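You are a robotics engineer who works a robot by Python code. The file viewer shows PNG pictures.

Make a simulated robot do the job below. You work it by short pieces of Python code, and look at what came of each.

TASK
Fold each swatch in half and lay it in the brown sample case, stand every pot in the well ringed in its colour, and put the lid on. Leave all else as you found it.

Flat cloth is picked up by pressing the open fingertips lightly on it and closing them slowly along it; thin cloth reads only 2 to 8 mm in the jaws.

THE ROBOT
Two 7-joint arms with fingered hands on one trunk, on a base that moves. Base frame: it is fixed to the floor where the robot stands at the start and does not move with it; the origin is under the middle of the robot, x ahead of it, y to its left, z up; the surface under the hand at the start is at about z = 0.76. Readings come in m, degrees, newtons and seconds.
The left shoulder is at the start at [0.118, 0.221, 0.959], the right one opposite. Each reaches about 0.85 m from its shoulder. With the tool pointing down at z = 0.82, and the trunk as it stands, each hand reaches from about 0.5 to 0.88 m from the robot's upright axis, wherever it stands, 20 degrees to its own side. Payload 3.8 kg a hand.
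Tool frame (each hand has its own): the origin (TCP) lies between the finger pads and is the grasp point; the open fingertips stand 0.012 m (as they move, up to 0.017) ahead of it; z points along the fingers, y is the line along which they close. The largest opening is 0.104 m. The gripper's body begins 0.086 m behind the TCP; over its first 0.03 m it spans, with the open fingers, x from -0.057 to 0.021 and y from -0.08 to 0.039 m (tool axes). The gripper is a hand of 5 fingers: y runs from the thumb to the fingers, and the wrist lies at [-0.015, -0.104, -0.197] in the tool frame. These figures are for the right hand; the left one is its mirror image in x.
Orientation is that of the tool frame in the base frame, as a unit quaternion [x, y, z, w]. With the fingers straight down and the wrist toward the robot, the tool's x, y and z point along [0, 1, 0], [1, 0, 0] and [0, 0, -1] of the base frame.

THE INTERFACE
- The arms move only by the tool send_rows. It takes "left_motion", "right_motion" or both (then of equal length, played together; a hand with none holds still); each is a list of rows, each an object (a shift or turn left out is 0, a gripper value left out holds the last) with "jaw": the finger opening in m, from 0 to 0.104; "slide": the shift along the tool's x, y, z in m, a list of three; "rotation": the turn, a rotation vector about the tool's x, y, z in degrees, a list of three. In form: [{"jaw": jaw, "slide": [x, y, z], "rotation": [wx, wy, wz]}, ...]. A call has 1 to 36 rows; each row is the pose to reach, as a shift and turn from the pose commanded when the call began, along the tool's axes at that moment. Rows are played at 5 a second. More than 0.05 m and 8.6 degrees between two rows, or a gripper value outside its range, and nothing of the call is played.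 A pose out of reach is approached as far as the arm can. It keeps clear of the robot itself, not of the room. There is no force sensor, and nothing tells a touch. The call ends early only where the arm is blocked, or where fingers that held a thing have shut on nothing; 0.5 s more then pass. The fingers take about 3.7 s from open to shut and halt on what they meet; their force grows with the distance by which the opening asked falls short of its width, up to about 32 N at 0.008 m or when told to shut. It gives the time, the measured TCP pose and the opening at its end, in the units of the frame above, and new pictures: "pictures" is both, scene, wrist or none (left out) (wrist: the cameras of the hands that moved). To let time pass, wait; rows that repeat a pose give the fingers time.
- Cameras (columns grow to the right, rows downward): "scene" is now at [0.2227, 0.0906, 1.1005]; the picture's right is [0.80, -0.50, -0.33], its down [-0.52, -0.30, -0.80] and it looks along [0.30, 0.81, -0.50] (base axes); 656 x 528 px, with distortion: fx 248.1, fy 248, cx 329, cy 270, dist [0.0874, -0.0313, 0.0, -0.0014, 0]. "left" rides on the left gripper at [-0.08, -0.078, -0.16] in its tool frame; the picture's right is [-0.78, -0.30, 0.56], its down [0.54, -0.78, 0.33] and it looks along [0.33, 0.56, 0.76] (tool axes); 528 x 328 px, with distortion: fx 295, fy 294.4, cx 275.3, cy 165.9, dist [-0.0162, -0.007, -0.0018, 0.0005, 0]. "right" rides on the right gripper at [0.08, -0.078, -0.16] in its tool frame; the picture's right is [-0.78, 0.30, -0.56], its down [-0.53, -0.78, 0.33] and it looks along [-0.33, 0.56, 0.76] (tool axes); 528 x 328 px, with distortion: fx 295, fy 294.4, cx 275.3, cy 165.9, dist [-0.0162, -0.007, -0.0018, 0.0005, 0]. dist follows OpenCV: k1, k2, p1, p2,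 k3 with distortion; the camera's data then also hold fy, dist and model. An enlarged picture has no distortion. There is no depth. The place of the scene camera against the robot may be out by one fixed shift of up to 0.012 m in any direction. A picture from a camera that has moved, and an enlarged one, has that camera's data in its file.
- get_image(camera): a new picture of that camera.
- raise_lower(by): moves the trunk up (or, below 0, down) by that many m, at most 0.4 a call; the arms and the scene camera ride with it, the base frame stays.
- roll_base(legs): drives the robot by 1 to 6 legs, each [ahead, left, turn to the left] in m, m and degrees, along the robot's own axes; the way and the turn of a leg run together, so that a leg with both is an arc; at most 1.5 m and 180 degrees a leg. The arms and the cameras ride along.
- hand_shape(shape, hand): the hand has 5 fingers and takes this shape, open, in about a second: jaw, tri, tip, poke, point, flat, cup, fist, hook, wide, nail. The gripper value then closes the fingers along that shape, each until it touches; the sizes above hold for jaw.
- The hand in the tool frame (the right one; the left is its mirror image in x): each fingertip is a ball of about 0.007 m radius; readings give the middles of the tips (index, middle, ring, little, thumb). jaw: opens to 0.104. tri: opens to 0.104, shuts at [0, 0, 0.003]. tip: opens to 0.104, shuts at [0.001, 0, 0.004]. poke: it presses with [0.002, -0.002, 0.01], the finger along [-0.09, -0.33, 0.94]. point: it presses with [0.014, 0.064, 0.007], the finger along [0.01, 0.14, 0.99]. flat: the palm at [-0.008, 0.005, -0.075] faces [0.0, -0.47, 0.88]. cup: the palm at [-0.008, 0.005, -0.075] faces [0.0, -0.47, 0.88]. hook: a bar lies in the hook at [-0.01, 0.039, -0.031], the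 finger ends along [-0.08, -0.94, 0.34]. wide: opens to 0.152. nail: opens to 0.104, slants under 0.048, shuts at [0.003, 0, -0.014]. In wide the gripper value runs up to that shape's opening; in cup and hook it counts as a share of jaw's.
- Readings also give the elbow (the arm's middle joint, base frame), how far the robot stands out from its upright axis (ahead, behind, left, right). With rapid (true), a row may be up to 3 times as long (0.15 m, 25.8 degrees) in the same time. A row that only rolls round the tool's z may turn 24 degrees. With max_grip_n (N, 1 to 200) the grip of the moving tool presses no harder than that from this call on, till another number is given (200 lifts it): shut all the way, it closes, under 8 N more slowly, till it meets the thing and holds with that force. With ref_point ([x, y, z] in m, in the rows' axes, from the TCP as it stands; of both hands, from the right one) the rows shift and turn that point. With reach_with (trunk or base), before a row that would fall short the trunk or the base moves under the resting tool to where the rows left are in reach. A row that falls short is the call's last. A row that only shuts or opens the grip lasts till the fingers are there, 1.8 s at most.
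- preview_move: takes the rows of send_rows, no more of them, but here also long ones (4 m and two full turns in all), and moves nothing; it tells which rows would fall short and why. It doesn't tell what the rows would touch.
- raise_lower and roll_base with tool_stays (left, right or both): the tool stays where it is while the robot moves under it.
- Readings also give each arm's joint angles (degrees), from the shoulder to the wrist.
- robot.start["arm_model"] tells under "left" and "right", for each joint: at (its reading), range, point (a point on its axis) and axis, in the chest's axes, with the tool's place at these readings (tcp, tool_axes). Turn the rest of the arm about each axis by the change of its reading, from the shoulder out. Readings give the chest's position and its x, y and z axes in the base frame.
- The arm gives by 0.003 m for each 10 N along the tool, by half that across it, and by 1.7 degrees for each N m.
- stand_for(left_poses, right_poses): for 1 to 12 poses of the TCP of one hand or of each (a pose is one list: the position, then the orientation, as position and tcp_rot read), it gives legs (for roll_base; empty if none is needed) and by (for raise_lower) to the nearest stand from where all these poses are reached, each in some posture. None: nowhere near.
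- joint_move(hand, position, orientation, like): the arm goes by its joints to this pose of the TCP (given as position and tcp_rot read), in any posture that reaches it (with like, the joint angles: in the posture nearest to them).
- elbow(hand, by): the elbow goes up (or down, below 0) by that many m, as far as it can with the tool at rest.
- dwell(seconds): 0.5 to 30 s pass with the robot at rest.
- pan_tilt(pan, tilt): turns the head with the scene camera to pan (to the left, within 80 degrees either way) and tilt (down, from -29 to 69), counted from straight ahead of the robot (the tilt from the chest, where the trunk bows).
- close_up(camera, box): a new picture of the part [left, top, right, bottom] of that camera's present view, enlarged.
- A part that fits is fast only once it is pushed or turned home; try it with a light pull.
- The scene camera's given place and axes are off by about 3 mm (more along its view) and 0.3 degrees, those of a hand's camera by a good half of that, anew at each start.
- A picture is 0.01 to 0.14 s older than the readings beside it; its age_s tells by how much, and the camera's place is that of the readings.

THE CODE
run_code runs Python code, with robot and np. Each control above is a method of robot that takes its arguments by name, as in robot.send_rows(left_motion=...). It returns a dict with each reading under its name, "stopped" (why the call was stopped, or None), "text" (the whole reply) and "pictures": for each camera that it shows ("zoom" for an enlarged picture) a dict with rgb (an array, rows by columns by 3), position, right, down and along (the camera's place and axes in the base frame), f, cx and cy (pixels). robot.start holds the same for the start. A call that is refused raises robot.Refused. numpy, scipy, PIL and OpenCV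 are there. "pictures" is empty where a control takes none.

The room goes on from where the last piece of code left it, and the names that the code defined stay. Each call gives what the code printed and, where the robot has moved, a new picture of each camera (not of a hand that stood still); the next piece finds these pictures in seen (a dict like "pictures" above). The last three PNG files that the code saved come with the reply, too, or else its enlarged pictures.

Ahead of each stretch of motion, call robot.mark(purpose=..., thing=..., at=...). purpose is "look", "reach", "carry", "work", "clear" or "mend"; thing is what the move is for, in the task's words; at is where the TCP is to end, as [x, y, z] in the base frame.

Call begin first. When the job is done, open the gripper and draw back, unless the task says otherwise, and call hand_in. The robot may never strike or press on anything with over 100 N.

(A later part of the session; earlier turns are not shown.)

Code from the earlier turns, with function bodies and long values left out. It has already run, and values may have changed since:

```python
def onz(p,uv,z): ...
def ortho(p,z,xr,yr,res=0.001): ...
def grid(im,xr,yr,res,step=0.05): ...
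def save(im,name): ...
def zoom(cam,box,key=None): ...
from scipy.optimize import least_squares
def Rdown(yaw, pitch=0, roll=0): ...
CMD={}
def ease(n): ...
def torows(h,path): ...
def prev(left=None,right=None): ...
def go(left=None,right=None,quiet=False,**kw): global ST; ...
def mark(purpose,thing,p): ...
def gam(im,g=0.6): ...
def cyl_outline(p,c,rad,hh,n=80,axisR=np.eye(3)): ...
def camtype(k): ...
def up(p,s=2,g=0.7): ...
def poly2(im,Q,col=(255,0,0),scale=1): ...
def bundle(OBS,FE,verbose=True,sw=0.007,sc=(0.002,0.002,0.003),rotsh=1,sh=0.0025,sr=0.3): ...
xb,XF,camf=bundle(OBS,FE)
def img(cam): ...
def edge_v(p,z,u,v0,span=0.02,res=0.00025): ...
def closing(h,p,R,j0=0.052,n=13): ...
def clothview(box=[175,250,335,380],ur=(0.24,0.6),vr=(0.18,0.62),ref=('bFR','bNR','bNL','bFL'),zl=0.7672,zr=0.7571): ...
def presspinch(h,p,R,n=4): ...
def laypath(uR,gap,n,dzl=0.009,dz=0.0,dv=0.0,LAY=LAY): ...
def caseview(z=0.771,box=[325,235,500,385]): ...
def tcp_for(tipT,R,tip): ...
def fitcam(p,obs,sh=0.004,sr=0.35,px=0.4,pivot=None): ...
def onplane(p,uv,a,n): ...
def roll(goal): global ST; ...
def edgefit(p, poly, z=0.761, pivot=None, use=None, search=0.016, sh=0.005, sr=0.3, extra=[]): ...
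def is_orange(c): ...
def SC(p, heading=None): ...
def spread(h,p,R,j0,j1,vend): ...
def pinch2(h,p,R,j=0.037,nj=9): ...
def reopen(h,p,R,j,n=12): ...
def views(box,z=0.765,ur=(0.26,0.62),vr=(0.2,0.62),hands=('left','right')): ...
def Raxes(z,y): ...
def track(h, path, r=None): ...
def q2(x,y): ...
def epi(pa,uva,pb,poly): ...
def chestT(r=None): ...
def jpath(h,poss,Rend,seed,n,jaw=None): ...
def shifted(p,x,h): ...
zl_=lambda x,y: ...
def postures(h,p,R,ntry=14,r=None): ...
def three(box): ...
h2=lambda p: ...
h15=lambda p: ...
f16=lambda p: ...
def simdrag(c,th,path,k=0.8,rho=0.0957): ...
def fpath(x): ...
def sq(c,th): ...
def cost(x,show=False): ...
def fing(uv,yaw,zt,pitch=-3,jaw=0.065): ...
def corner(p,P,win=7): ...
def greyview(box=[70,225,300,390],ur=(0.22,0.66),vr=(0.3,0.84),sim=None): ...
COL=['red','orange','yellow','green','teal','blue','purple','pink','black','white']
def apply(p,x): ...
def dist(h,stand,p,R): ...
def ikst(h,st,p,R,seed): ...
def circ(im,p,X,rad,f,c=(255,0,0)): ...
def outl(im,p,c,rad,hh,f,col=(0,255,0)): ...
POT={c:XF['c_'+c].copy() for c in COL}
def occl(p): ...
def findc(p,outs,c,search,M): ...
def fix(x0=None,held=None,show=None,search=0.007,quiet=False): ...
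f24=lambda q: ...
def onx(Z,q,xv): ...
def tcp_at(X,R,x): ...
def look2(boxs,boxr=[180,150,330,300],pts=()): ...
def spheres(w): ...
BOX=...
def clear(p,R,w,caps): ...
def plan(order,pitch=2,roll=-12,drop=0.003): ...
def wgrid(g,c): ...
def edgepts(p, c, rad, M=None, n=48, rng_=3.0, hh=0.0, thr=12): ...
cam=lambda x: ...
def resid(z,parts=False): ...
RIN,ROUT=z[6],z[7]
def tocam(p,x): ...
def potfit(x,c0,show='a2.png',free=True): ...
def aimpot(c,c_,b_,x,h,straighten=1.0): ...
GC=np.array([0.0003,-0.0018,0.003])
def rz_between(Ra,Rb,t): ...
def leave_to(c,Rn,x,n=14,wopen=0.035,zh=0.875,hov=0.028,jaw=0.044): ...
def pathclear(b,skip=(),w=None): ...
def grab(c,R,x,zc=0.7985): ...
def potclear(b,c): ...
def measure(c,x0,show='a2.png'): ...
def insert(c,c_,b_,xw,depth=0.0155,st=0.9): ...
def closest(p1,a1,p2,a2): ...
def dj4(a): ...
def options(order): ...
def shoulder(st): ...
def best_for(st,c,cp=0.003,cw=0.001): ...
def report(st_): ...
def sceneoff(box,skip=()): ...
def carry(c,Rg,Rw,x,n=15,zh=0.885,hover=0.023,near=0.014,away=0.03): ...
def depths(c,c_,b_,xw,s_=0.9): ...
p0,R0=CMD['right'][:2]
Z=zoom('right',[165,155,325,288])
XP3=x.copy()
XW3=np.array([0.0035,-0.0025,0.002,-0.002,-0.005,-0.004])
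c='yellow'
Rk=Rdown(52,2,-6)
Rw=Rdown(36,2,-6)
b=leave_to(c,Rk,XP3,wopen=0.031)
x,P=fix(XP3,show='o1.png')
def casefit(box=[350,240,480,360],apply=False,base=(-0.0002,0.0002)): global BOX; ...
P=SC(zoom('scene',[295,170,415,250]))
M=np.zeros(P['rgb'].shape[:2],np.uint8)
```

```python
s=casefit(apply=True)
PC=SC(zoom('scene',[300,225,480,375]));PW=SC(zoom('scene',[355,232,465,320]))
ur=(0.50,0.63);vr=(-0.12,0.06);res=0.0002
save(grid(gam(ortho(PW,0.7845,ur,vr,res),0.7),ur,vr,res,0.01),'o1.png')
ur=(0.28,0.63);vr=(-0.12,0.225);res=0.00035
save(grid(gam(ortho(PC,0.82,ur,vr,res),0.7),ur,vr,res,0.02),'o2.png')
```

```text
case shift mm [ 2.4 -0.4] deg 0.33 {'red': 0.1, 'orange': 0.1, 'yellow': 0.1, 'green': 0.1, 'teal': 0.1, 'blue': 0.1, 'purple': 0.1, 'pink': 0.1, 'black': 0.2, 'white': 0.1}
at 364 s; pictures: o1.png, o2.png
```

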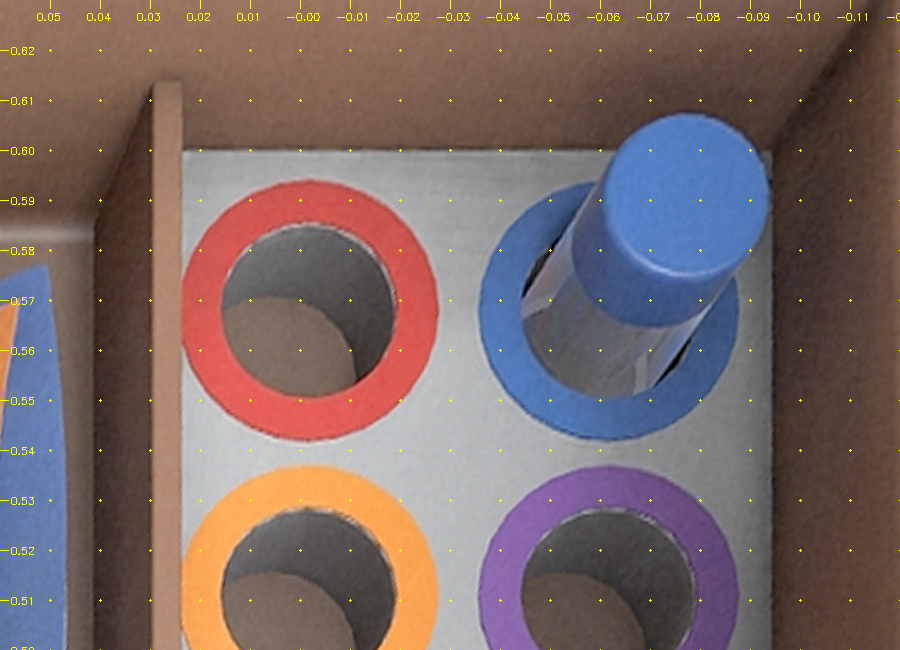

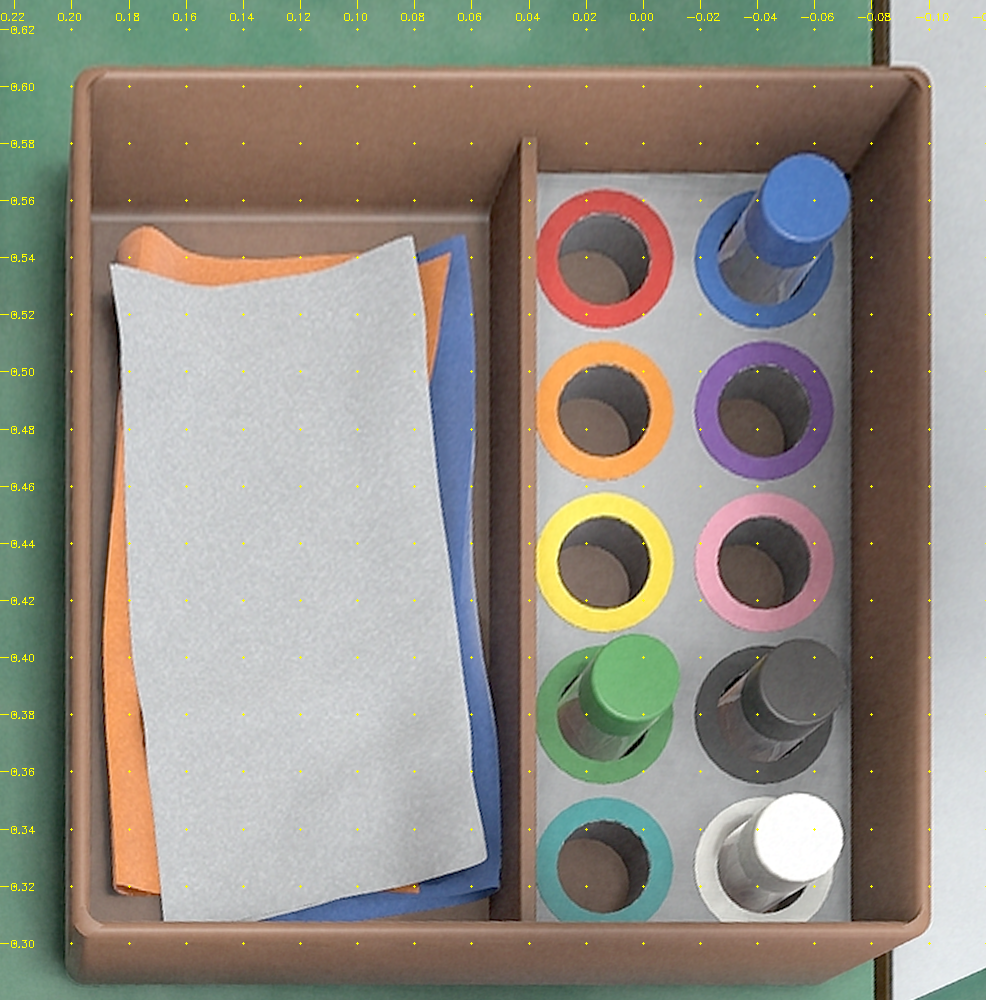

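```python
BOX=[((0.302,0.308),(-0.100,0.200),0.82),((0.600,0.606),(-0.100,0.200),0.82),((0.302,0.606),(-0.100,-0.0942),0.82),((0.302,0.606),(0.194,0.200),0.82),((0.308,0.6),(0.031,0.037),0.80),BOX[5]]
def capsfit(box=[350,240,480,360]):
    P=SC(zoom('scene',box));M=np.zeros(P['rgb'].shape[:2],np.uint8);o={}
    for k in COL:
        if POT[k][0]<0.62:
            f=findc(P,[cyl_outline(P,POT[k],0.0157,0.0112)],POT[k],0.005,M)
            if f and f[1]>5: POT[k][:2]=onz(P,f[0],POT[k][2])[0][:2]-[-0.0002,0.0002];o[k]=((POT[k]-XF['w_'+k])[:2]*1000).round(1).tolist()
    print(o)
capsfit()
ok=grab(c,Rk,x);print(ok)
b=carry(c,Rk,Rw,XW3,15);pathclear(b,skip=(c,));potclear(b,c);track('right',b);prev(None,b)
```

```text
{'green': [1.0, -0.4], 'blue': [1.1, -0.9], 'black': [-0.5, 0.7], 'white': [0.9, 1.5]}
clear mm [16, (11, 'orange'), (9, 'orange')]
grip None 0.0231 [[0.0091, 0.0182, 0.0044], [-0.0081, 0.0183, 0.0033], [0.0, -0.0211, 0.0034]] err [ 0.2 -0.2  0.1]
True
clear mm [16, 23, 40, 66, 85, 78, 61, 59, 58, 64, 71, 66, 58, 38, 22]
pot clear mm [26, 26, 30, 44, 55, 63, 35, 29, 28, 38, 41, 37, 31, 16, 13]
   right 3 [  93.   69. -107.   76.  107.  -32.  -29.] elb [ 0.38 -0.14  1.18] wr [ 0.66 -0.01  1.07] 0.0002
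   right 7 [  99.   95. -112.  114.   74.  -35.    3.] elb [ 0.27 -0.23  1.18] wr [ 0.52 -0.03  1.08] 0.0
   right 11 [  95.  121. -116.  139.   54.  -35.   15.] elb [ 0.14 -0.25  1.18] wr [ 0.38 -0.06  1.07] 0.0
   right 14 [  98.  123. -129.  137.   39.  -30.   22.] elb [ 0.13 -0.25  1.17] wr [ 0.36 -0.06  1.02] 0.0001
every row is in reach
right fingertips at the last pose, as now bent (base frame): [[0.45, 0.11, 0.826], [0.462, 0.099, 0.828], [0.451, 0.072, 0.892], [0.458, 0.064, 0.899], [0.429, 0.075, 0.827]]
at 366 s; pictures: scene, right, 619_zoom.png
```

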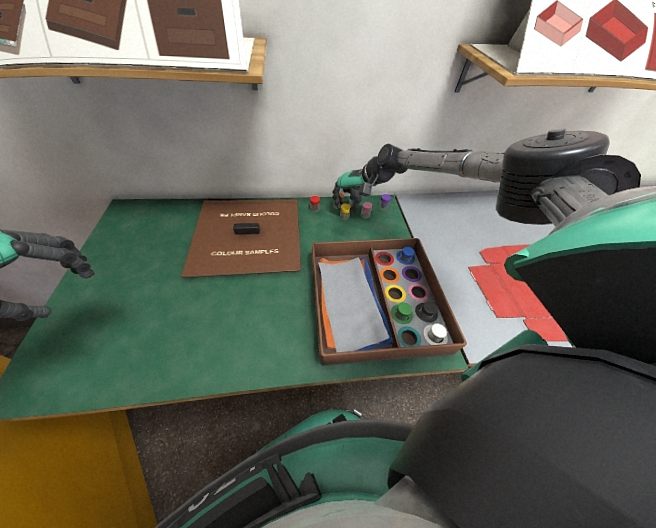

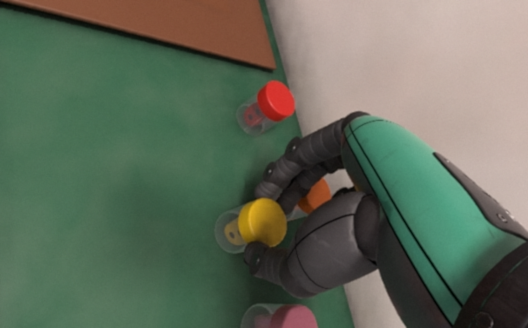

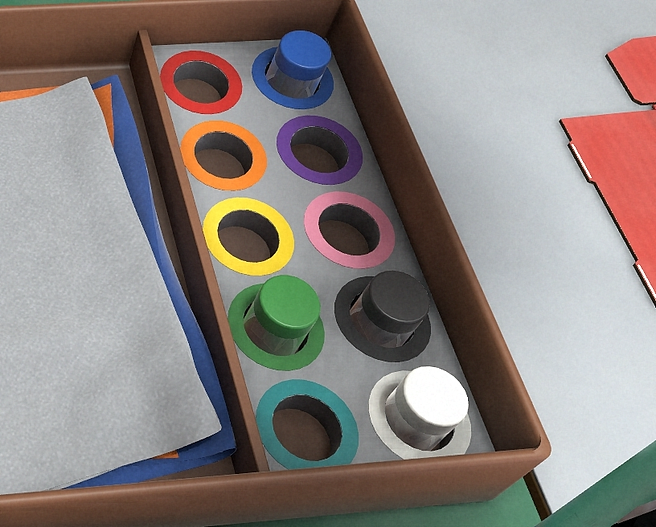

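```python
mark('carry',c+' pot',b[-1][0]);r=go(None,b)
xw,c_,b_=measure(c,XW3,show='o1.png');depths(c,c_,b_,xw)
```

```text
t 369.9 stopped None [("right joints allow a turn about the tool's z of", [40.0, -20.0])]
right p [0.4522 0.0014 0.83  ] err mm [-0.5 -0.7 -0.5] rot err [-0.2  0.1  0. ] w 0.0239 q [99.0, 123.0, -130.2, 137.2, 38.8, -31.0, 21.6] elb [ 0.13 -0.25  1.16]
   tips [[0.0096, 0.0169, 0.0041], [-0.0071, 0.017, 0.003], [-0.0254, -0.0043, -0.0665], [-0.0367, -0.0065, -0.0705], [0.0, -0.0211, 0.0034]]
chest [0.0276 0.2263 1.1962] base [ 0.0254  0.2297 23.8   ]
fix mm [ 3.6 -3.3  0.9] deg [-0.2  -0.21 -0.29] {'cred': 0.0, 'corange': 0.1, 'cgreen': 0.0, 'cteal': 0.1}
pot shift mm [ 0.3 -0.5 -0.8] tilt deg [-4.1 -4.1] score 16.0
foot-well mm [ 3.4 -4.5  4.7] cap-well [ 0.7 -1.8 42.5] cap in tool [-0.0002 -0.0019  0.0039]
0.0155 [(6.7, 'box4'), (5.1, 'box4'), (4.4, 'box4')]
0.0125 [(8.5, 'box4'), (7.0, 'box4'), (6.5, 'box4')]
0.01 [(10.2, 'box4'), (8.9, 'box4'), (8.4, 'box4')]
at 370 s; pictures: scene, right, o1.png
```

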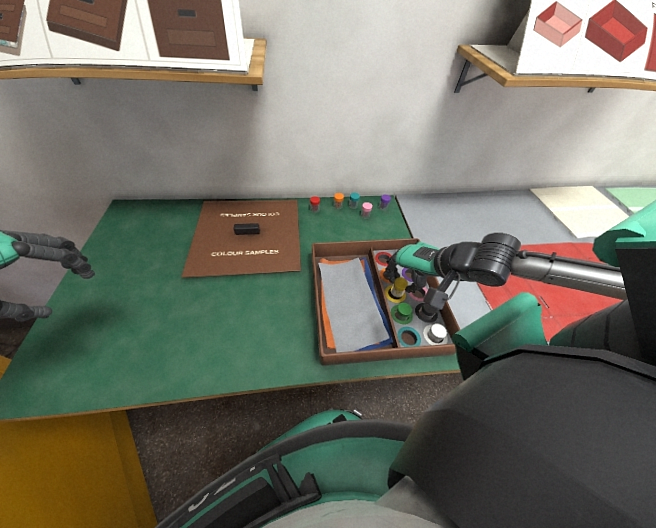

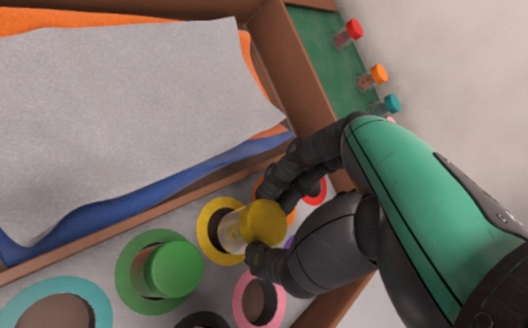

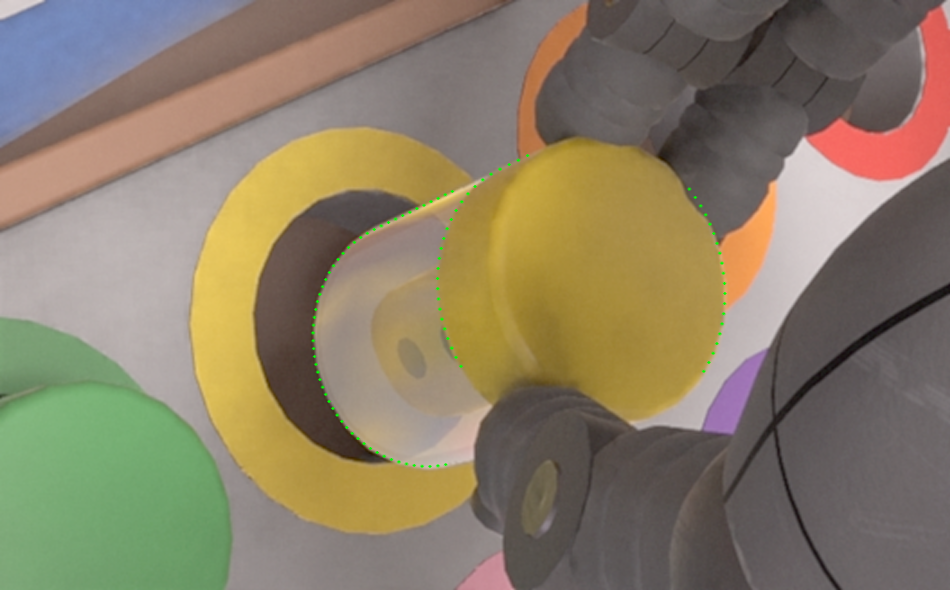

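```python
xw2=insert(c,c_,b_,xw,depth=0.0155,st=0.9)
```

```text
clear mm [21, 20, 17, (11, 'box4'), (5, 'box4')]
open (np.float64(0.00416681687171698), 'box4')
stopped None err [-0.1 -0.7  0. ] 0.0237 [[0.0096, 0.0169, 0.0041], [-0.008, 0.0173, 0.0042], [0.0, -0.0211, 0.0034]] q [97.7, 119.4, -131.1, 132.2, 46.9, -25.9, 18.6]
fix mm [ 3.6 -2.7  1.1] deg [-0.13 -0.24 -0.21] {'cred': 0.1, 'corange': 0.2, 'cgreen': 0.0, 'cteal': 0.1, 'cpink': 0.2}
pot shift mm [-1.  -0.7  0.8] tilt deg [3.2 4.3] score 10.2
cap-well [-1.1  0.6 24.8]
at 371 s; pictures: scene, right, a2.png
```

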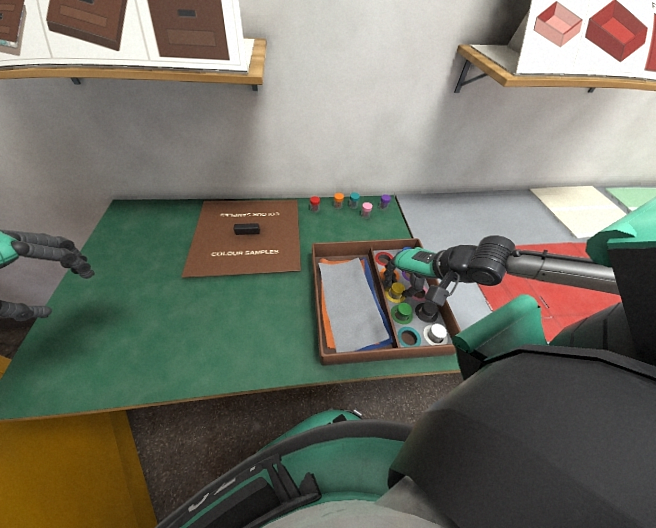

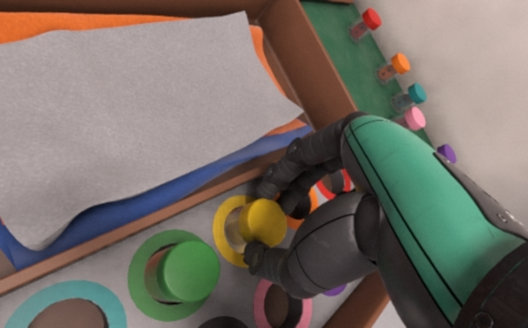

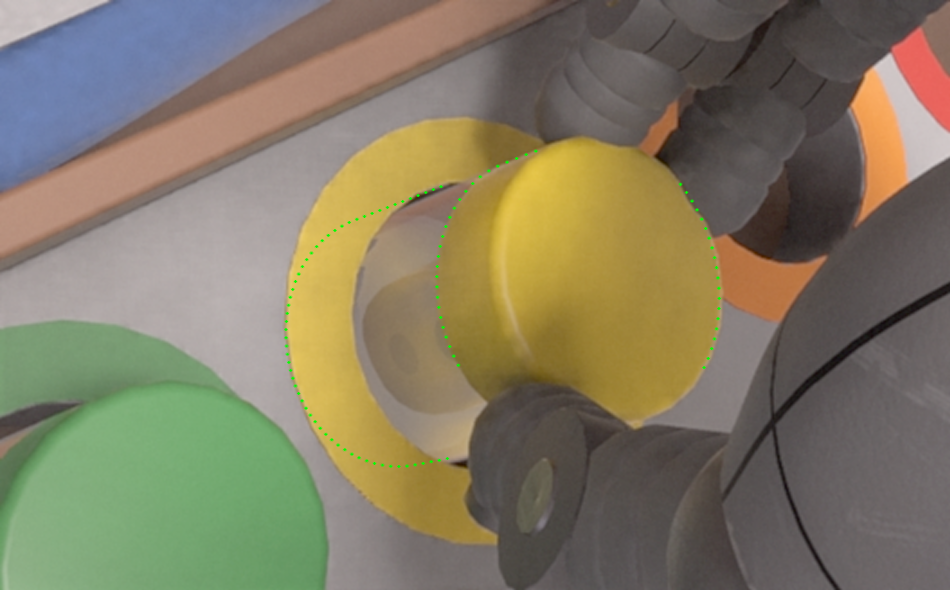

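```python
POT[c]=np.r_[XF['w_'+c][:2],0.8045];XW3=xw2.copy();last=c
def table(c,tilts,yk,yw,wk=0.042):
    caps={k:v for k,v in POT.items() if k!=c};W=np.r_[XF['w_'+c][:2],0.805];print(c,yk,yw)
    for pit,rol in tilts:
        print('%9s'%((pit,rol),),''.join('%4d'%round(1000*clear(np.r_[POT[c][:2],0.7987]-Rdown(y,pit,rol)@GC,Rdown(y,pit,rol),wk,caps)[0]) for y in yk),' |',''.join('%4d'%round(1000*clear(W+[0,0,0.0037]-Rdown(y,pit,rol)@GC,Rdown(y,pit,rol),0.034,caps)[0]) for y in yw))
c='pink';table(c,[(0,0),(3,0),(3,-4),(6,0)],list(range(-10,91,10)),list(range(-30,41,5)))
Rk=Rdown(65,3,-3);Rw=Rdown(22,3,-3)
b=leave_to(c,Rk,XP3);pathclear(b);track('right',b[1:]);prev(None,b)
```

```text
pink [-10, 0, 10, 20, 30, 40, 50, 60, 70, 80, 90] [-30, -25, -20, -15, -10, -5, 0, 5, 10, 15, 20, 25, 30, 35, 40]
   (0, 0)   11   7   5   4   6   4   4   6   9  14  19  |    0   2   4   6   6   6   6   6   7   7   9   8   5   3   1
   (3, 0)   12   8   6   5   7   6   5   7  10  14  20  |    1   3   5   5   5   4   4   4   5   6   7   7   4   2   0
  (3, -4)   11   7   5   5   7   6   6   7  10  15  20  |    2   4   6   6   5   4   4   4   5   6   7   8   5   3   0
   (6, 0)   12   8   6   6   8   7   6   7  10  15  20  |    2   3   5   4   3   3   2   3   3   5   6   6   3   0  -2
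clear mm [(1, 'yellow'), (2, 'yellow'), 14, 28, 40, 53, 45, 45, 44, 50, 66, 55, 47, 31, 17]
   right 3 [  93.  114. -114.  128.   72.  -30.    1.] elb [ 0.18 -0.25  1.19] wr [ 0.43 -0.07  1.06] 0.0002
   right 7 [  97.   90. -112.   96.  111.  -34.  -38.] elb [ 0.3  -0.22  1.18] wr [ 0.58 -0.09  1.07] 0.0003
   right 11 [  88.   63. -107.   52.  143.  -48.  -76.] elb [ 0.4  -0.12  1.16] wr [ 0.7  -0.09  1.05] 0.0003
   right 13 [  79.   50. -103.   28.  151.  -56.  -87.] elb [ 0.42 -0.07  1.13] wr [ 0.73 -0.1   1.02] 0.0001
every row is in reach
right fingertips at the last pose, as now bent (base frame): [[0.752, 0.182, 0.823], [0.768, 0.178, 0.824], [0.775, 0.15, 0.893], [0.786, 0.145, 0.898], [0.751, 0.142, 0.823]]
at 371 s; pictures: scene
```

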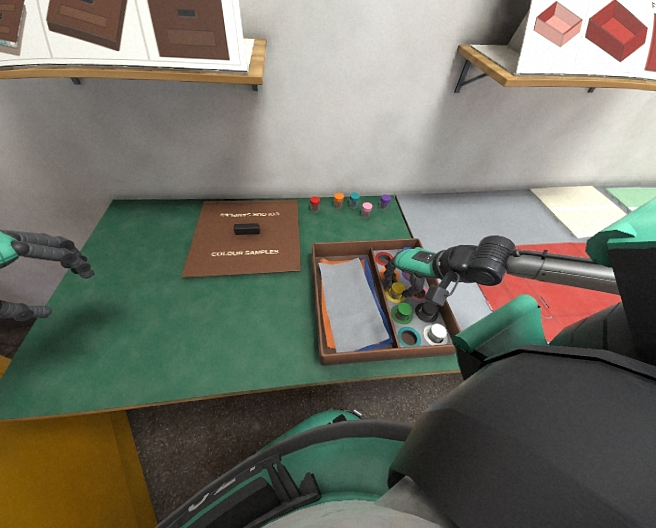

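```python
Rk=Rdown(30,3,-3);Rw=Rdown(23,3,-3)
b=leave_to(c,Rk,XP3);pathclear(b);track('right',b[1:])
mark('clear',last+' pot',b[0][0]);r=go(None,b[:1],quiet=True);print(r['stopped'],r['right_gripper_width'])
mark('reach',c+' pot',b[-1][0]);r=go(None,b[1:])
x,P=fix(XP3,show='o1.png');s=casefit()
```

```text
clear mm [(1, 'yellow'), (2, 'yellow'), 14, 28, 40, 51, 45, 45, 44, 47, 61, 53, 46, 30, 17]
   right 3 [  97.  115. -117.  130.   62.  -33.   14.] elb [ 0.18 -0.25  1.18] wr [ 0.42 -0.07  1.06] 0.0
   right 7 [ 101.   93. -116.  105.   75.  -32.   10.] elb [ 0.29 -0.22  1.18] wr [ 0.55 -0.06  1.07] 0.0002
   right 11 [  96.   71. -115.   75.   99.  -26.   -7.] elb [ 0.37 -0.16  1.18] wr [ 0.66 -0.05  1.05] 0.0001
   right 13 [  88.   65. -112.   64.  110.  -23.  -17.] elb [ 0.39 -0.13  1.16] wr [ 0.68 -0.05  1.02] 0.0001
None 0.0349
t 376.2 stopped None [("right joints allow a turn about the tool's z of", [0.0, 0.0])]
right p [0.7734 0.0094 0.8266] err mm [-0.5 -0.1 -0.4] rot err [0.3 0.  0.1] w 0.0426 q [87.2, 64.9, -110.6, 63.5, 109.2, -23.7, -17.2] elb [ 0.39 -0.13  1.16]
   tips [[0.0082, 0.0287, 0.0045], [-0.0078, 0.0289, 0.0038], [-0.025, -0.0074, -0.0554], [-0.0358, -0.0081, -0.0623], [-0.0002, -0.0291, 0.0019]]
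chest [0.0278 0.2263 1.1958] base [ 0.0254  0.2297 23.8   ]
fix mm [2.7 0.2 3.5] deg [ 0.22 -0.02 -0.16] {'cred': 0.1, 'corange': 0.1, 'cteal': 0.4, 'cpink': 0.2}
case shift mm [-0.1  0. ] deg -0.01 {'red': 0.1, 'orange': 0.1, 'yellow': 0.3, 'green': 0.2, 'teal': 0.1, 'blue': 0.1, 'purple': 0.2, 'pink': 0.1, 'black': 0.2, 'white': 0.2}
at 376 s; pictures: scene, right, o1.png
```

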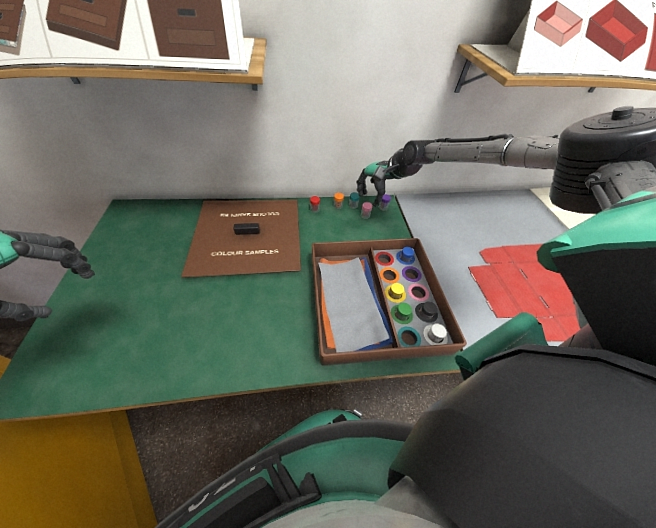

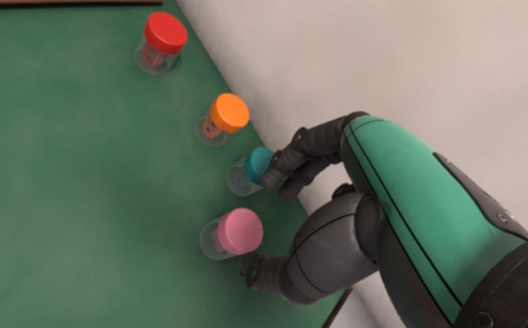

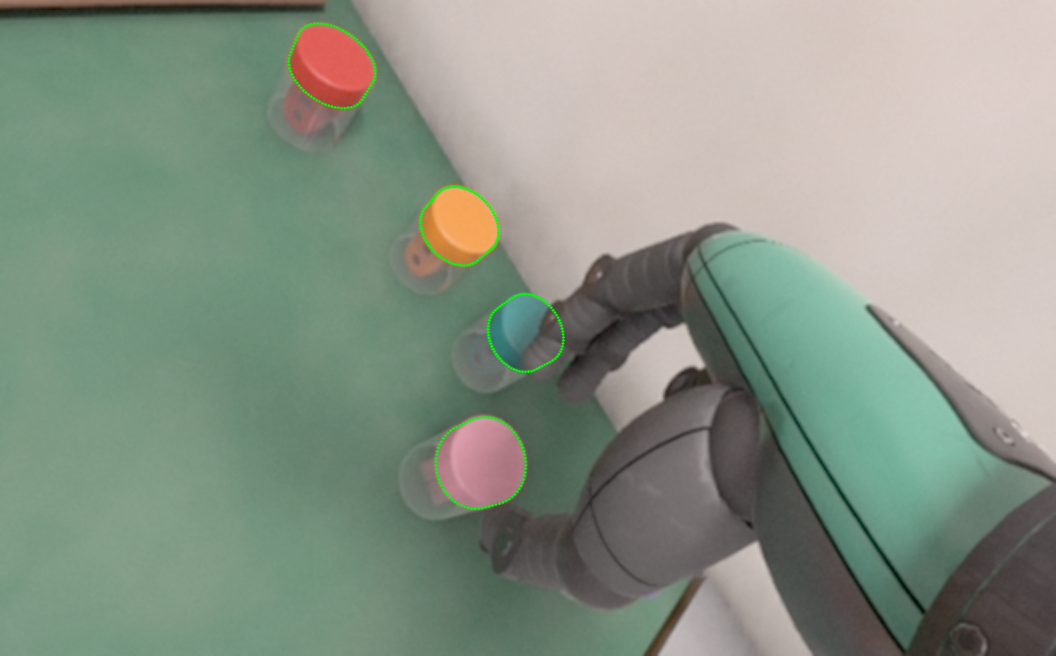

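```python
capsfit();XP3=x.copy()
ok=grab(c,Rk,x);print(ok)
b=carry(c,Rk,Rw,XW3,15,hover=0.025);pathclear(b,skip=(c,));potclear(b,c);track('right',b);prev(None,b)
```

```text
{'yellow': [-0.8, 0.9], 'green': [1.1, -0.2], 'blue': [1.1, -1.0], 'black': [-0.6, 0.9], 'white': [0.8, 1.5]}
clear mm [16, (11, 'teal'), (8, 'teal')]
grip None 0.0246 [[0.0082, 0.0206, 0.0036], [-0.0088, 0.0184, 0.0041], [-0.0004, -0.0209, 0.0024]] err [ 0.3 -0.5 -0.7]
True
clear mm [18, 26, 42, 68, 92, 77, 61, 58, 59, 62, 62, 56, 49, 34, 22]
pot clear mm [29, 29, 32, 51, 76, 67, 38, 29, 28, 36, 37, 31, 25, 21, 20]
   right 3 [  98.   75. -115.   80.   93.  -28.   -1.] elb [ 0.36 -0.17  1.18] wr [ 0.64 -0.06  1.07] 0.0002
   right 7 [ 103.  103. -115.  113.   67.  -36.   17.] elb [ 0.24 -0.24  1.17] wr [ 0.51 -0.08  1.08] 0.0
   right 11 [  97.  130. -117.  136.   56.  -34.   17.] elb [ 0.1  -0.25  1.17] wr [ 0.37 -0.1   1.07] 0.0
   right 14 [  99.  133. -128.  135.   45.  -29.   20.] elb [ 0.08 -0.24  1.16] wr [ 0.35 -0.11  1.03] 0.0001
every row is in reach
right fingertips at the last pose, as now bent (base frame): [[0.468, 0.051, 0.83], [0.476, 0.035, 0.831], [0.46, 0.008, 0.893], [0.465, -0.001, 0.9], [0.439, 0.02, 0.829]]
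at 379 s; pictures: scene, right, 640_zoom.png
```

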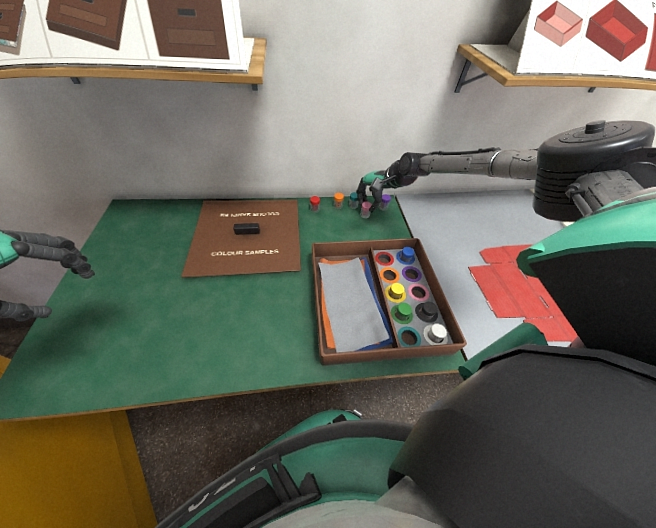

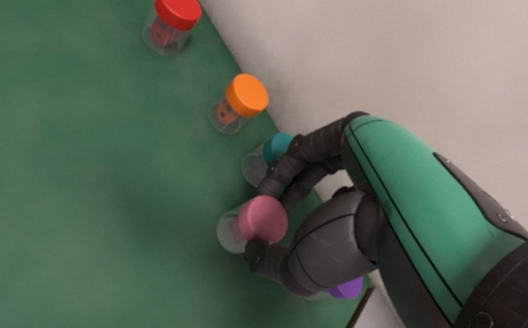

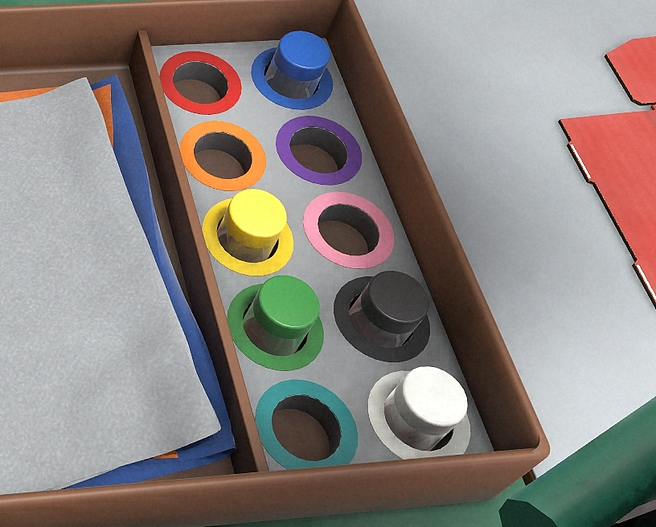

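```python
mark('carry',c+' pot',b[-1][0]);r=go(None,b)
xw,c_,b_=measure(c,XW3,show='o1.png');depths(c,c_,b_,xw)
```

```text
t 382.3 stopped None [("right joints allow a turn about the tool's z of", [40.0, -10.0])]
right p [ 0.4523 -0.0577  0.8331] err mm [-0.6  0.4 -0.3] rot err [0.1 0.1 0.2] w 0.0232 q [98.1, 132.7, -127.1, 134.5, 45.8, -28.8, 19.9] elb [ 0.08 -0.24  1.16]
   tips [[0.0081, 0.0197, 0.0036], [-0.0088, 0.0184, 0.0041], [-0.0243, -0.005, -0.0661], [-0.0369, -0.0063, -0.0702], [-0.0004, -0.0203, 0.0033]]
chest [0.0282 0.2265 1.1952] base [ 0.0254  0.2297 23.8   ]
fix mm [ 1.9 -4.   1.4] deg [-0.11 -0.13 -0.18] {'wred': 0.1, 'worange': 0.1, 'cyellow': 0.0, 'cgreen': 5.0, 'cteal': 0.0, 'cpurple': 0.1}
pot shift mm [1.  1.1 0.8] tilt deg [-2.4 -0.9] score 16.4
foot-well mm [ 0.2 -1.   9.7] cap-well [-0.4  0.6 47.6] cap in tool [ 0.0009 -0.0004  0.0023]
0.0155 [(6.8, 'box2'), (5.9, 'box2'), (5.4, 'box2')]
0.0125 [(7.7, 'box2'), (6.8, 'box2'), (6.4, 'box2')]
0.01 [(8.8, 'box2'), (7.9, 'box2'), (7.5, 'box2')]
at 382 s; pictures: scene, right, o1.png
```

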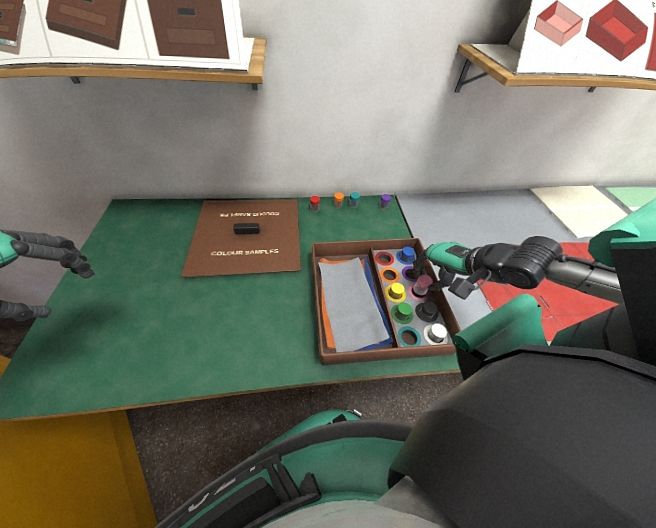

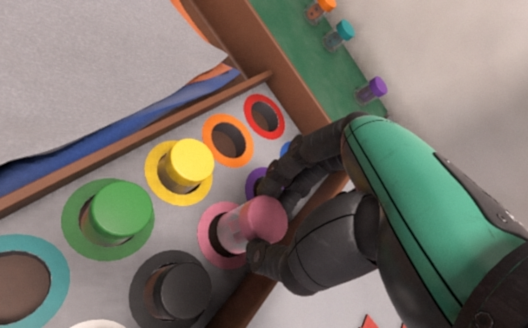

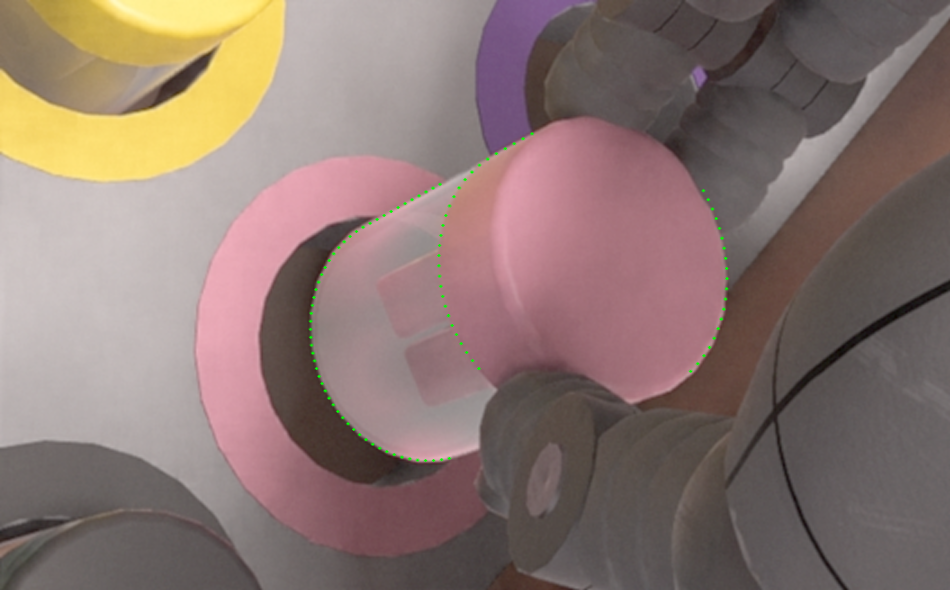

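```python
xw2=insert(c,c_,b_,xw,depth=0.0155,st=0.9)
POT[c]=np.r_[XF['w_'+c][:2],0.8045];XW3=xw2.copy();last=c
c='red';table(c,[(0,0),(3,0),(3,-4),(6,0),(6,-6)],list(range(-10,61,10)),list(range(40,111,5)))
table('orange',[(3,0),(3,-4),(6,0),(6,-6),(8,-6)],list(range(-10,61,10)),list(range(-30,91,10)))
```

```text
clear mm [20, 18, 16, (11, 'black'), (7, 'black')]
open (np.float64(0.005302067750011071), 'box2')
stopped None err [-0.3 -0.4 -0.2] 0.0232 [[0.0081, 0.0197, 0.0036], [-0.0088, 0.0184, 0.0041], [-0.0004, -0.0203, 0.0033]] q [99.2, 130.0, -131.5, 130.0, 45.7, -24.4, 20.5]
fix mm [ 3.1 -3.8  0.3] deg [-0.12 -0.26 -0.23] {'wred': 0.0, 'worange': 0.1, 'cyellow': 0.2, 'cgreen': 0.1, 'cteal': 0.1, 'cpurple': 0.1}
pot shift mm [ 1.8  1.  -0.2] tilt deg [-0.3 -3.5] score 10.1
cap-well [ 2.2 -0.5 20.6]
red [-10, 0, 10, 20, 30, 40, 50, 60] [40, 45, 50, 55, 60, 65, 70, 75, 80, 85, 90, 95, 100, 105, 110]
   (0, 0)   14  15  14  14  13   9   7   6  |   -6  -4  -3  -2   0   2   2   2   2   3   3   3   2   2   2
   (3, 0)   16  17  16  16  15  11   8   7  |   -5  -4  -3  -1   1   2   3   3   3   4   4   4   3   3   3
  (3, -4)   15  17  16  17  17  13  11  10  |   -5  -3  -2   0   1   3   3   3   3   3   4   4   4   4   4
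   (6, 0)   18  19  18  18  17  13  10   8  |   -4  -3  -2  -1   1   3   5   5   5   5   5   5   5   4   4
  (6, -6)   17  19  19  20  20  16  14  13  |   -3  -2  -1   1   2   4   4   4   4   4   4   5   5   5   5
orange [-10, 0, 10, 20, 30, 40, 50, 60] [-30, -20, -10, 0, 10, 20, 30, 40, 50, 60, 70, 80, 90]
   (3, 0)    2   3   2   2   1  -3  -6  -7  |   10   7   5   4   5   8   8   6   4   4   3   3   4
  (3, -4)    1   3   2   3   3  -1  -3  -4  |   11   7   5   4   5   7   8   5   4   3   3   3   4
   (6, 0)    4   5   4   4   4  -1  -4  -6  |    9   6   3   3   4   6   9   7   5   5   5   5   5
  (6, -6)    3   5   5   6   6   3   0  -1  |   10   6   4   3   3   6   8   6   5   4   4   4   4
  (8, -6)    5   6   6   7   8   4   1   0  |   10   5   3   2   2   5   8   7   6   5   5   5   5
at 384 s; pictures: scene, right, a2.png
```

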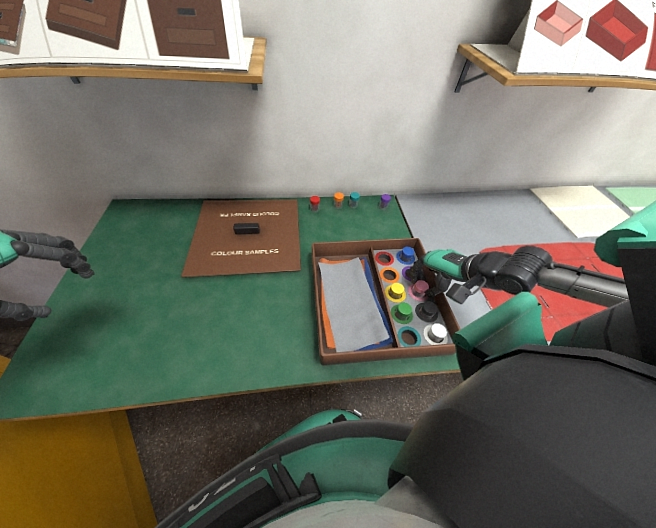

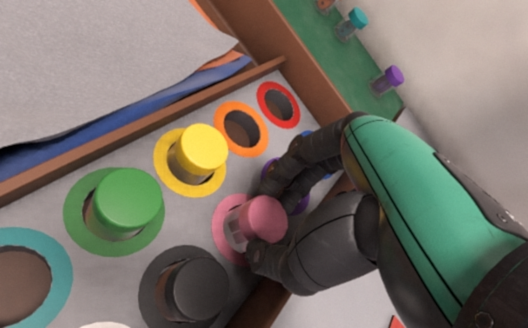

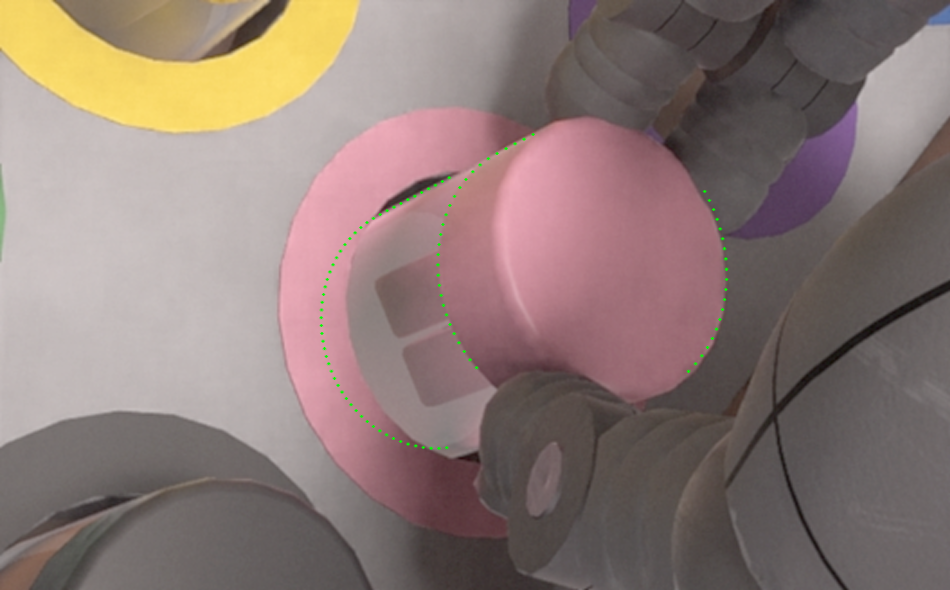

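```python
Rk=Rdown(30,5,-4);Rw=Rdown(73,5,-4)
b=leave_to(c,Rk,XP3,n=16);pathclear(b);track('right',b[1:])
pv=robot.preview_move(right_motion=torows('right',b))['text'];print(pv[:200])
if 'every row is in reach' in pv:
    mark('clear',last+' pot',b[0][0]);r=go(None,b[:1],quiet=True);print(r['stopped'],r['right_gripper_width'])
    mark('reach',c+' pot',b[-1][0]);r=go(None,b[1:])
    x,P=fix(XP3,show='o1.png');s=casefit()
```

```text
clear mm [(2, 'pink'), (2, 'pink'), 13, 28, 40, 52, 46, 45, 44, 44, 55, 77, 63, 53, 42, 30, 16]
   right 3 [ 101.  122. -121.  132.   52.  -34.   25.] elb [ 0.14 -0.25  1.16] wr [ 0.4  -0.08  1.06] 0.0
   right 7 [ 110.   90. -126.  113.   52.  -35.   40.] elb [ 0.3  -0.22  1.18] wr [ 0.52 -0.    1.06] 0.0001
   right 11 [ 104.   58. -126.   80.   72.  -25.   34.] elb [ 0.41 -0.1   1.2 ] wr [0.65 0.08 1.06] 0.0001
   right 15 [  90.   40. -118.   50.   97.  -22.    9.] elb [ 0.44 -0.02  1.15] wr [0.71 0.11 1.01] 0.0002
every row is in reach
right fingertips at the last pose, as now bent (base frame): [[0.772, 0.352, 0.824], [0.782, 0.338, 0.825], [0.768, 0.31, 0.894], [0.774, 0.301, 0.898], [0.748, 0.32, 0.822]]
None 0.0349
t 388.8 stopped None [("right joints allow a turn about the tool's z of", [0.0, 0.0])]
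right p [0.813  0.1759 0.8265] err mm [ 0.   0.3 -0.3] rot err [-0.   0.3 -0.2] w 0.0423 q [88.7, 40.3, -115.2, 50.2, 94.9, -22.7, 9.0] elb [ 0.44 -0.02  1.15]
   tips [[0.0093, 0.0289, 0.0041], [-0.0087, 0.0285, 0.0039], [-0.0256, -0.0069, -0.0544], [-0.0355, -0.0076, -0.0616], [0.0007, -0.0289, 0.0036]]
chest [0.0281 0.2266 1.1957] base [ 0.0254  0.2297 23.8   ]
fix mm [1.9 0.6 2.9] deg [ 0.22 -0.02 -0.16] {'cred': 0.0}
case shift mm [-0.  -0.1] deg -0.01 {'red': 0.1, 'orange': 0.1, 'yellow': 0.3, 'green': 0.1, 'teal': 0.1, 'blue': 0.2, 'purple': 0.1, 'pink': 9.3, 'black': 0.2, 'white': 0.2}
at 389 s; pictures: scene, right, o1.png
```

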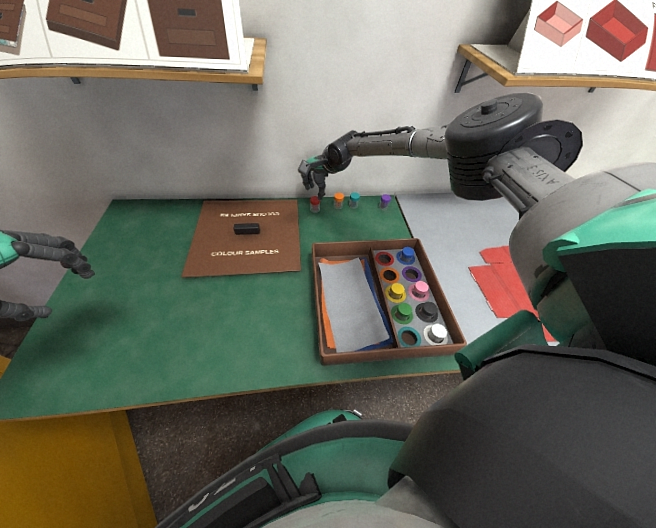

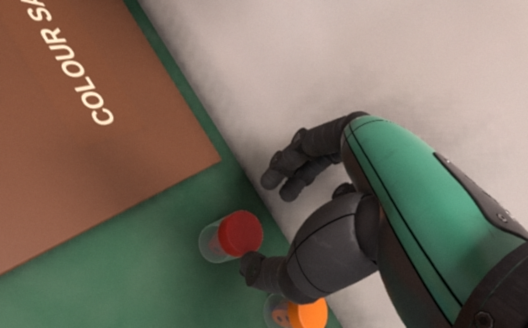

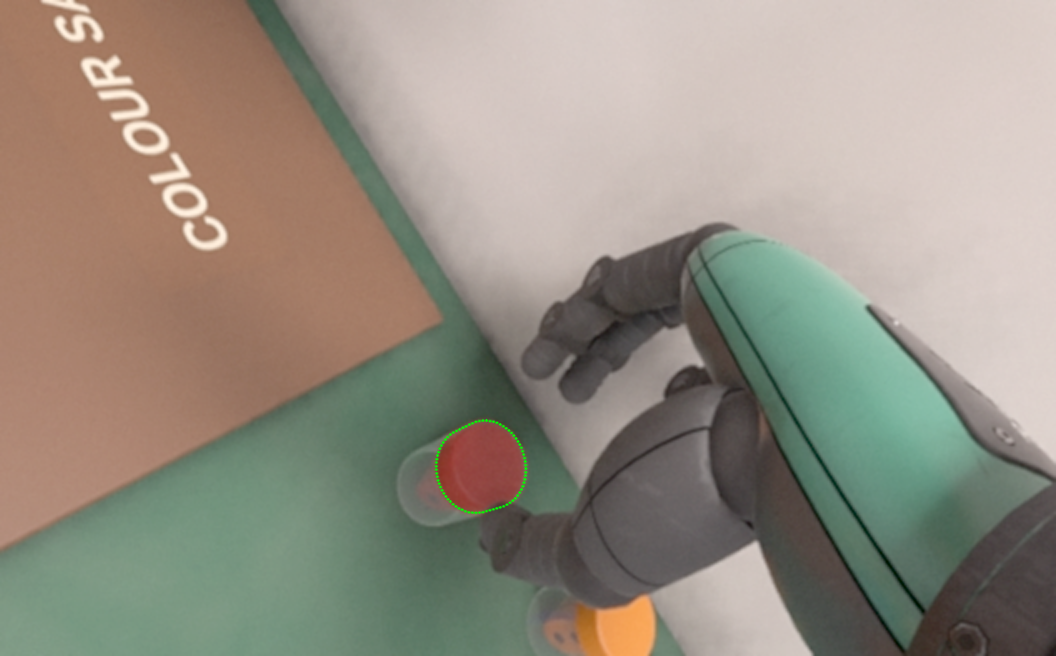

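```python
capsfit()
ok=grab(c,Rk,x);print(ok)
XWr=np.array([0.003,-0.0025,0.002,-0.002,-0.004,-0.004])
b=carry(c,Rk,Rw,XWr,15,hover=0.025);pathclear(b,skip=(c,));potclear(b,c);track('right',b);prev(None,b)
```

```text
{'yellow': [-0.8, 0.9], 'green': [1.2, -0.2], 'blue': [1.1, -0.9], 'pink': [1.2, 0.3], 'black': [-0.6, 0.6], 'white': [0.7, 1.4]}
clear mm [21, 21, 21]
grip None 0.0235 [[0.0088, 0.0196, 0.0042], [-0.0071, 0.0189, 0.0045], [0.0004, -0.0211, 0.0032]] err [-0.2  0.1 -0. ]
True
clear mm [21, 21, 22, 31, 48, 69, 94, 87, 68, 55, 51, 49, 43, 27, 16]
pot clear mm [49, 49, 48, 47, 52, 60, 76, 73, 47, 26, 21, 16, 12, 10, 12]
   right 3 [  96.   51. -115.   65.   92.  -26.    6.] elb [ 0.43 -0.07  1.18] wr [0.69 0.09 1.06] 0.0001
   right 7 [  98.   77. -112.   91.  103.  -29.  -24.] elb [ 0.35 -0.18  1.19] wr [ 0.61 -0.01  1.08] 0.0002
   right 11 [  97.   97. -112.  104.  121.  -38.  -61.] elb [ 0.26 -0.23  1.18] wr [ 0.54 -0.1   1.06] 0.0
   right 14 [  95.   96. -119.  100.  130.  -36.  -77.] elb [ 0.27 -0.23  1.18] wr [ 0.53 -0.11  1.02] 0.0001
every row is in reach
right fingertips at the last pose, as now bent (base frame): [[0.548, 0.134, 0.829], [0.565, 0.133, 0.831], [0.574, 0.1, 0.894], [0.585, 0.097, 0.901], [0.553, 0.094, 0.828]]
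at 391 s; pictures: scene, right, 660_zoom.png
```

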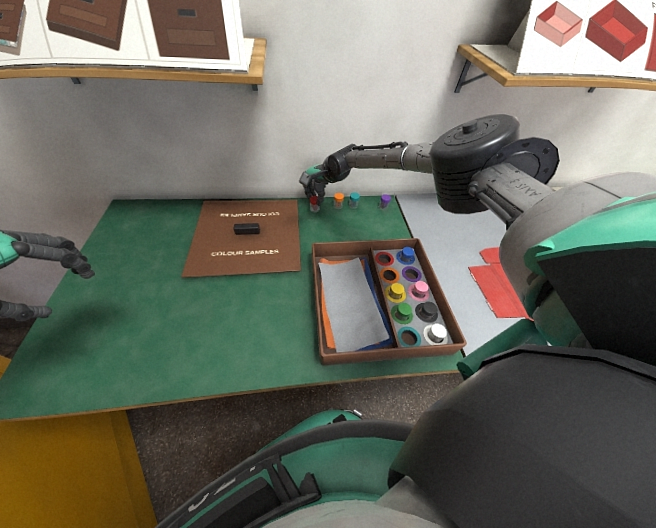

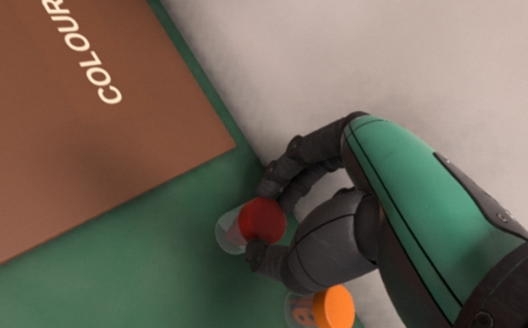

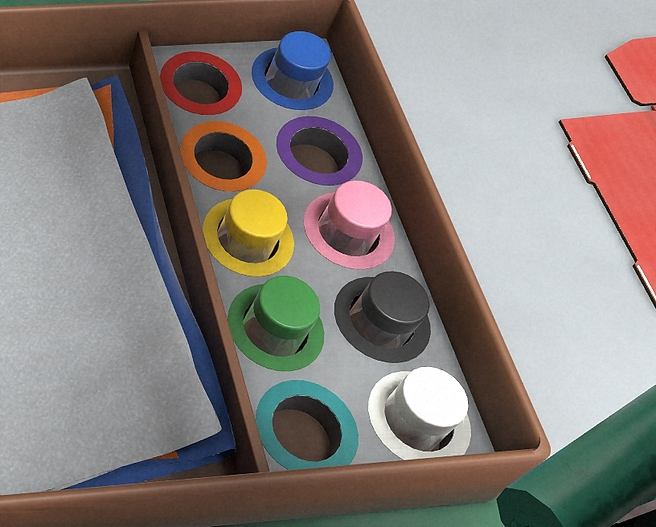

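```python
b=carry(c,Rk,Rw,XWr,15,hover=0.025,near=0.008,zh=0.888);m=potclear(b,c)
mark('carry',c+' pot',b[-1][0]);r=go(None,b)
xw,c_,b_=measure(c,XWr,show='o1.png');depths(c,c_,b_,xw)
```

```text
pot clear mm [49, 49, 48, 48, 54, 62, 79, 72, 45, 28, 24, 20, 16, 13, 12]
t 394.9 stopped None [("right joints allow a turn about the tool's z of", [20.0, -140.0])]
right p [0.5669 0.0022 0.8321] err mm [ 0.6 -0.4 -0.5] rot err [ 0.1 -0.  -0.1] w 0.0231 q [97.4, 96.6, -120.4, 100.4, 130.1, -35.9, -76.6] elb [ 0.27 -0.23  1.18]
   tips [[0.0088, 0.0196, 0.0042], [-0.0084, 0.0181, 0.004], [-0.0252, -0.005, -0.065], [-0.037, -0.0069, -0.071], [0.0004, -0.0211, 0.0032]]
chest [0.0283 0.2264 1.1954] base [ 0.0254  0.2297 23.8   ]
fix mm [ 2.7 -1.4  3.5] deg [-0.09 -0.28 -0.05] {'worange': 0.4, 'cyellow': 0.2, 'cblue': 0.9, 'wpurple': 0.2}
pot shift mm [-1.   0.4  0.1] tilt deg [ 1.  -3.4] score 14.5
foot-well mm [ 2.3  2.1 10.1] cap-well [ 0.   1.4 48. ] cap in tool [ 0.0014 -0.0017  0.0029]
0.0155 [(5.2, 'box4'), (2.7, 'box4'), (1.8, 'box4')]
0.0125 [(7.1, 'box4'), (5.0, 'box4'), (4.3, 'box4')]
0.01 [(8.3, 'box1'), (7.1, 'box4'), (6.5, 'box4')]
at 395 s; pictures: scene, right, o1.png
```

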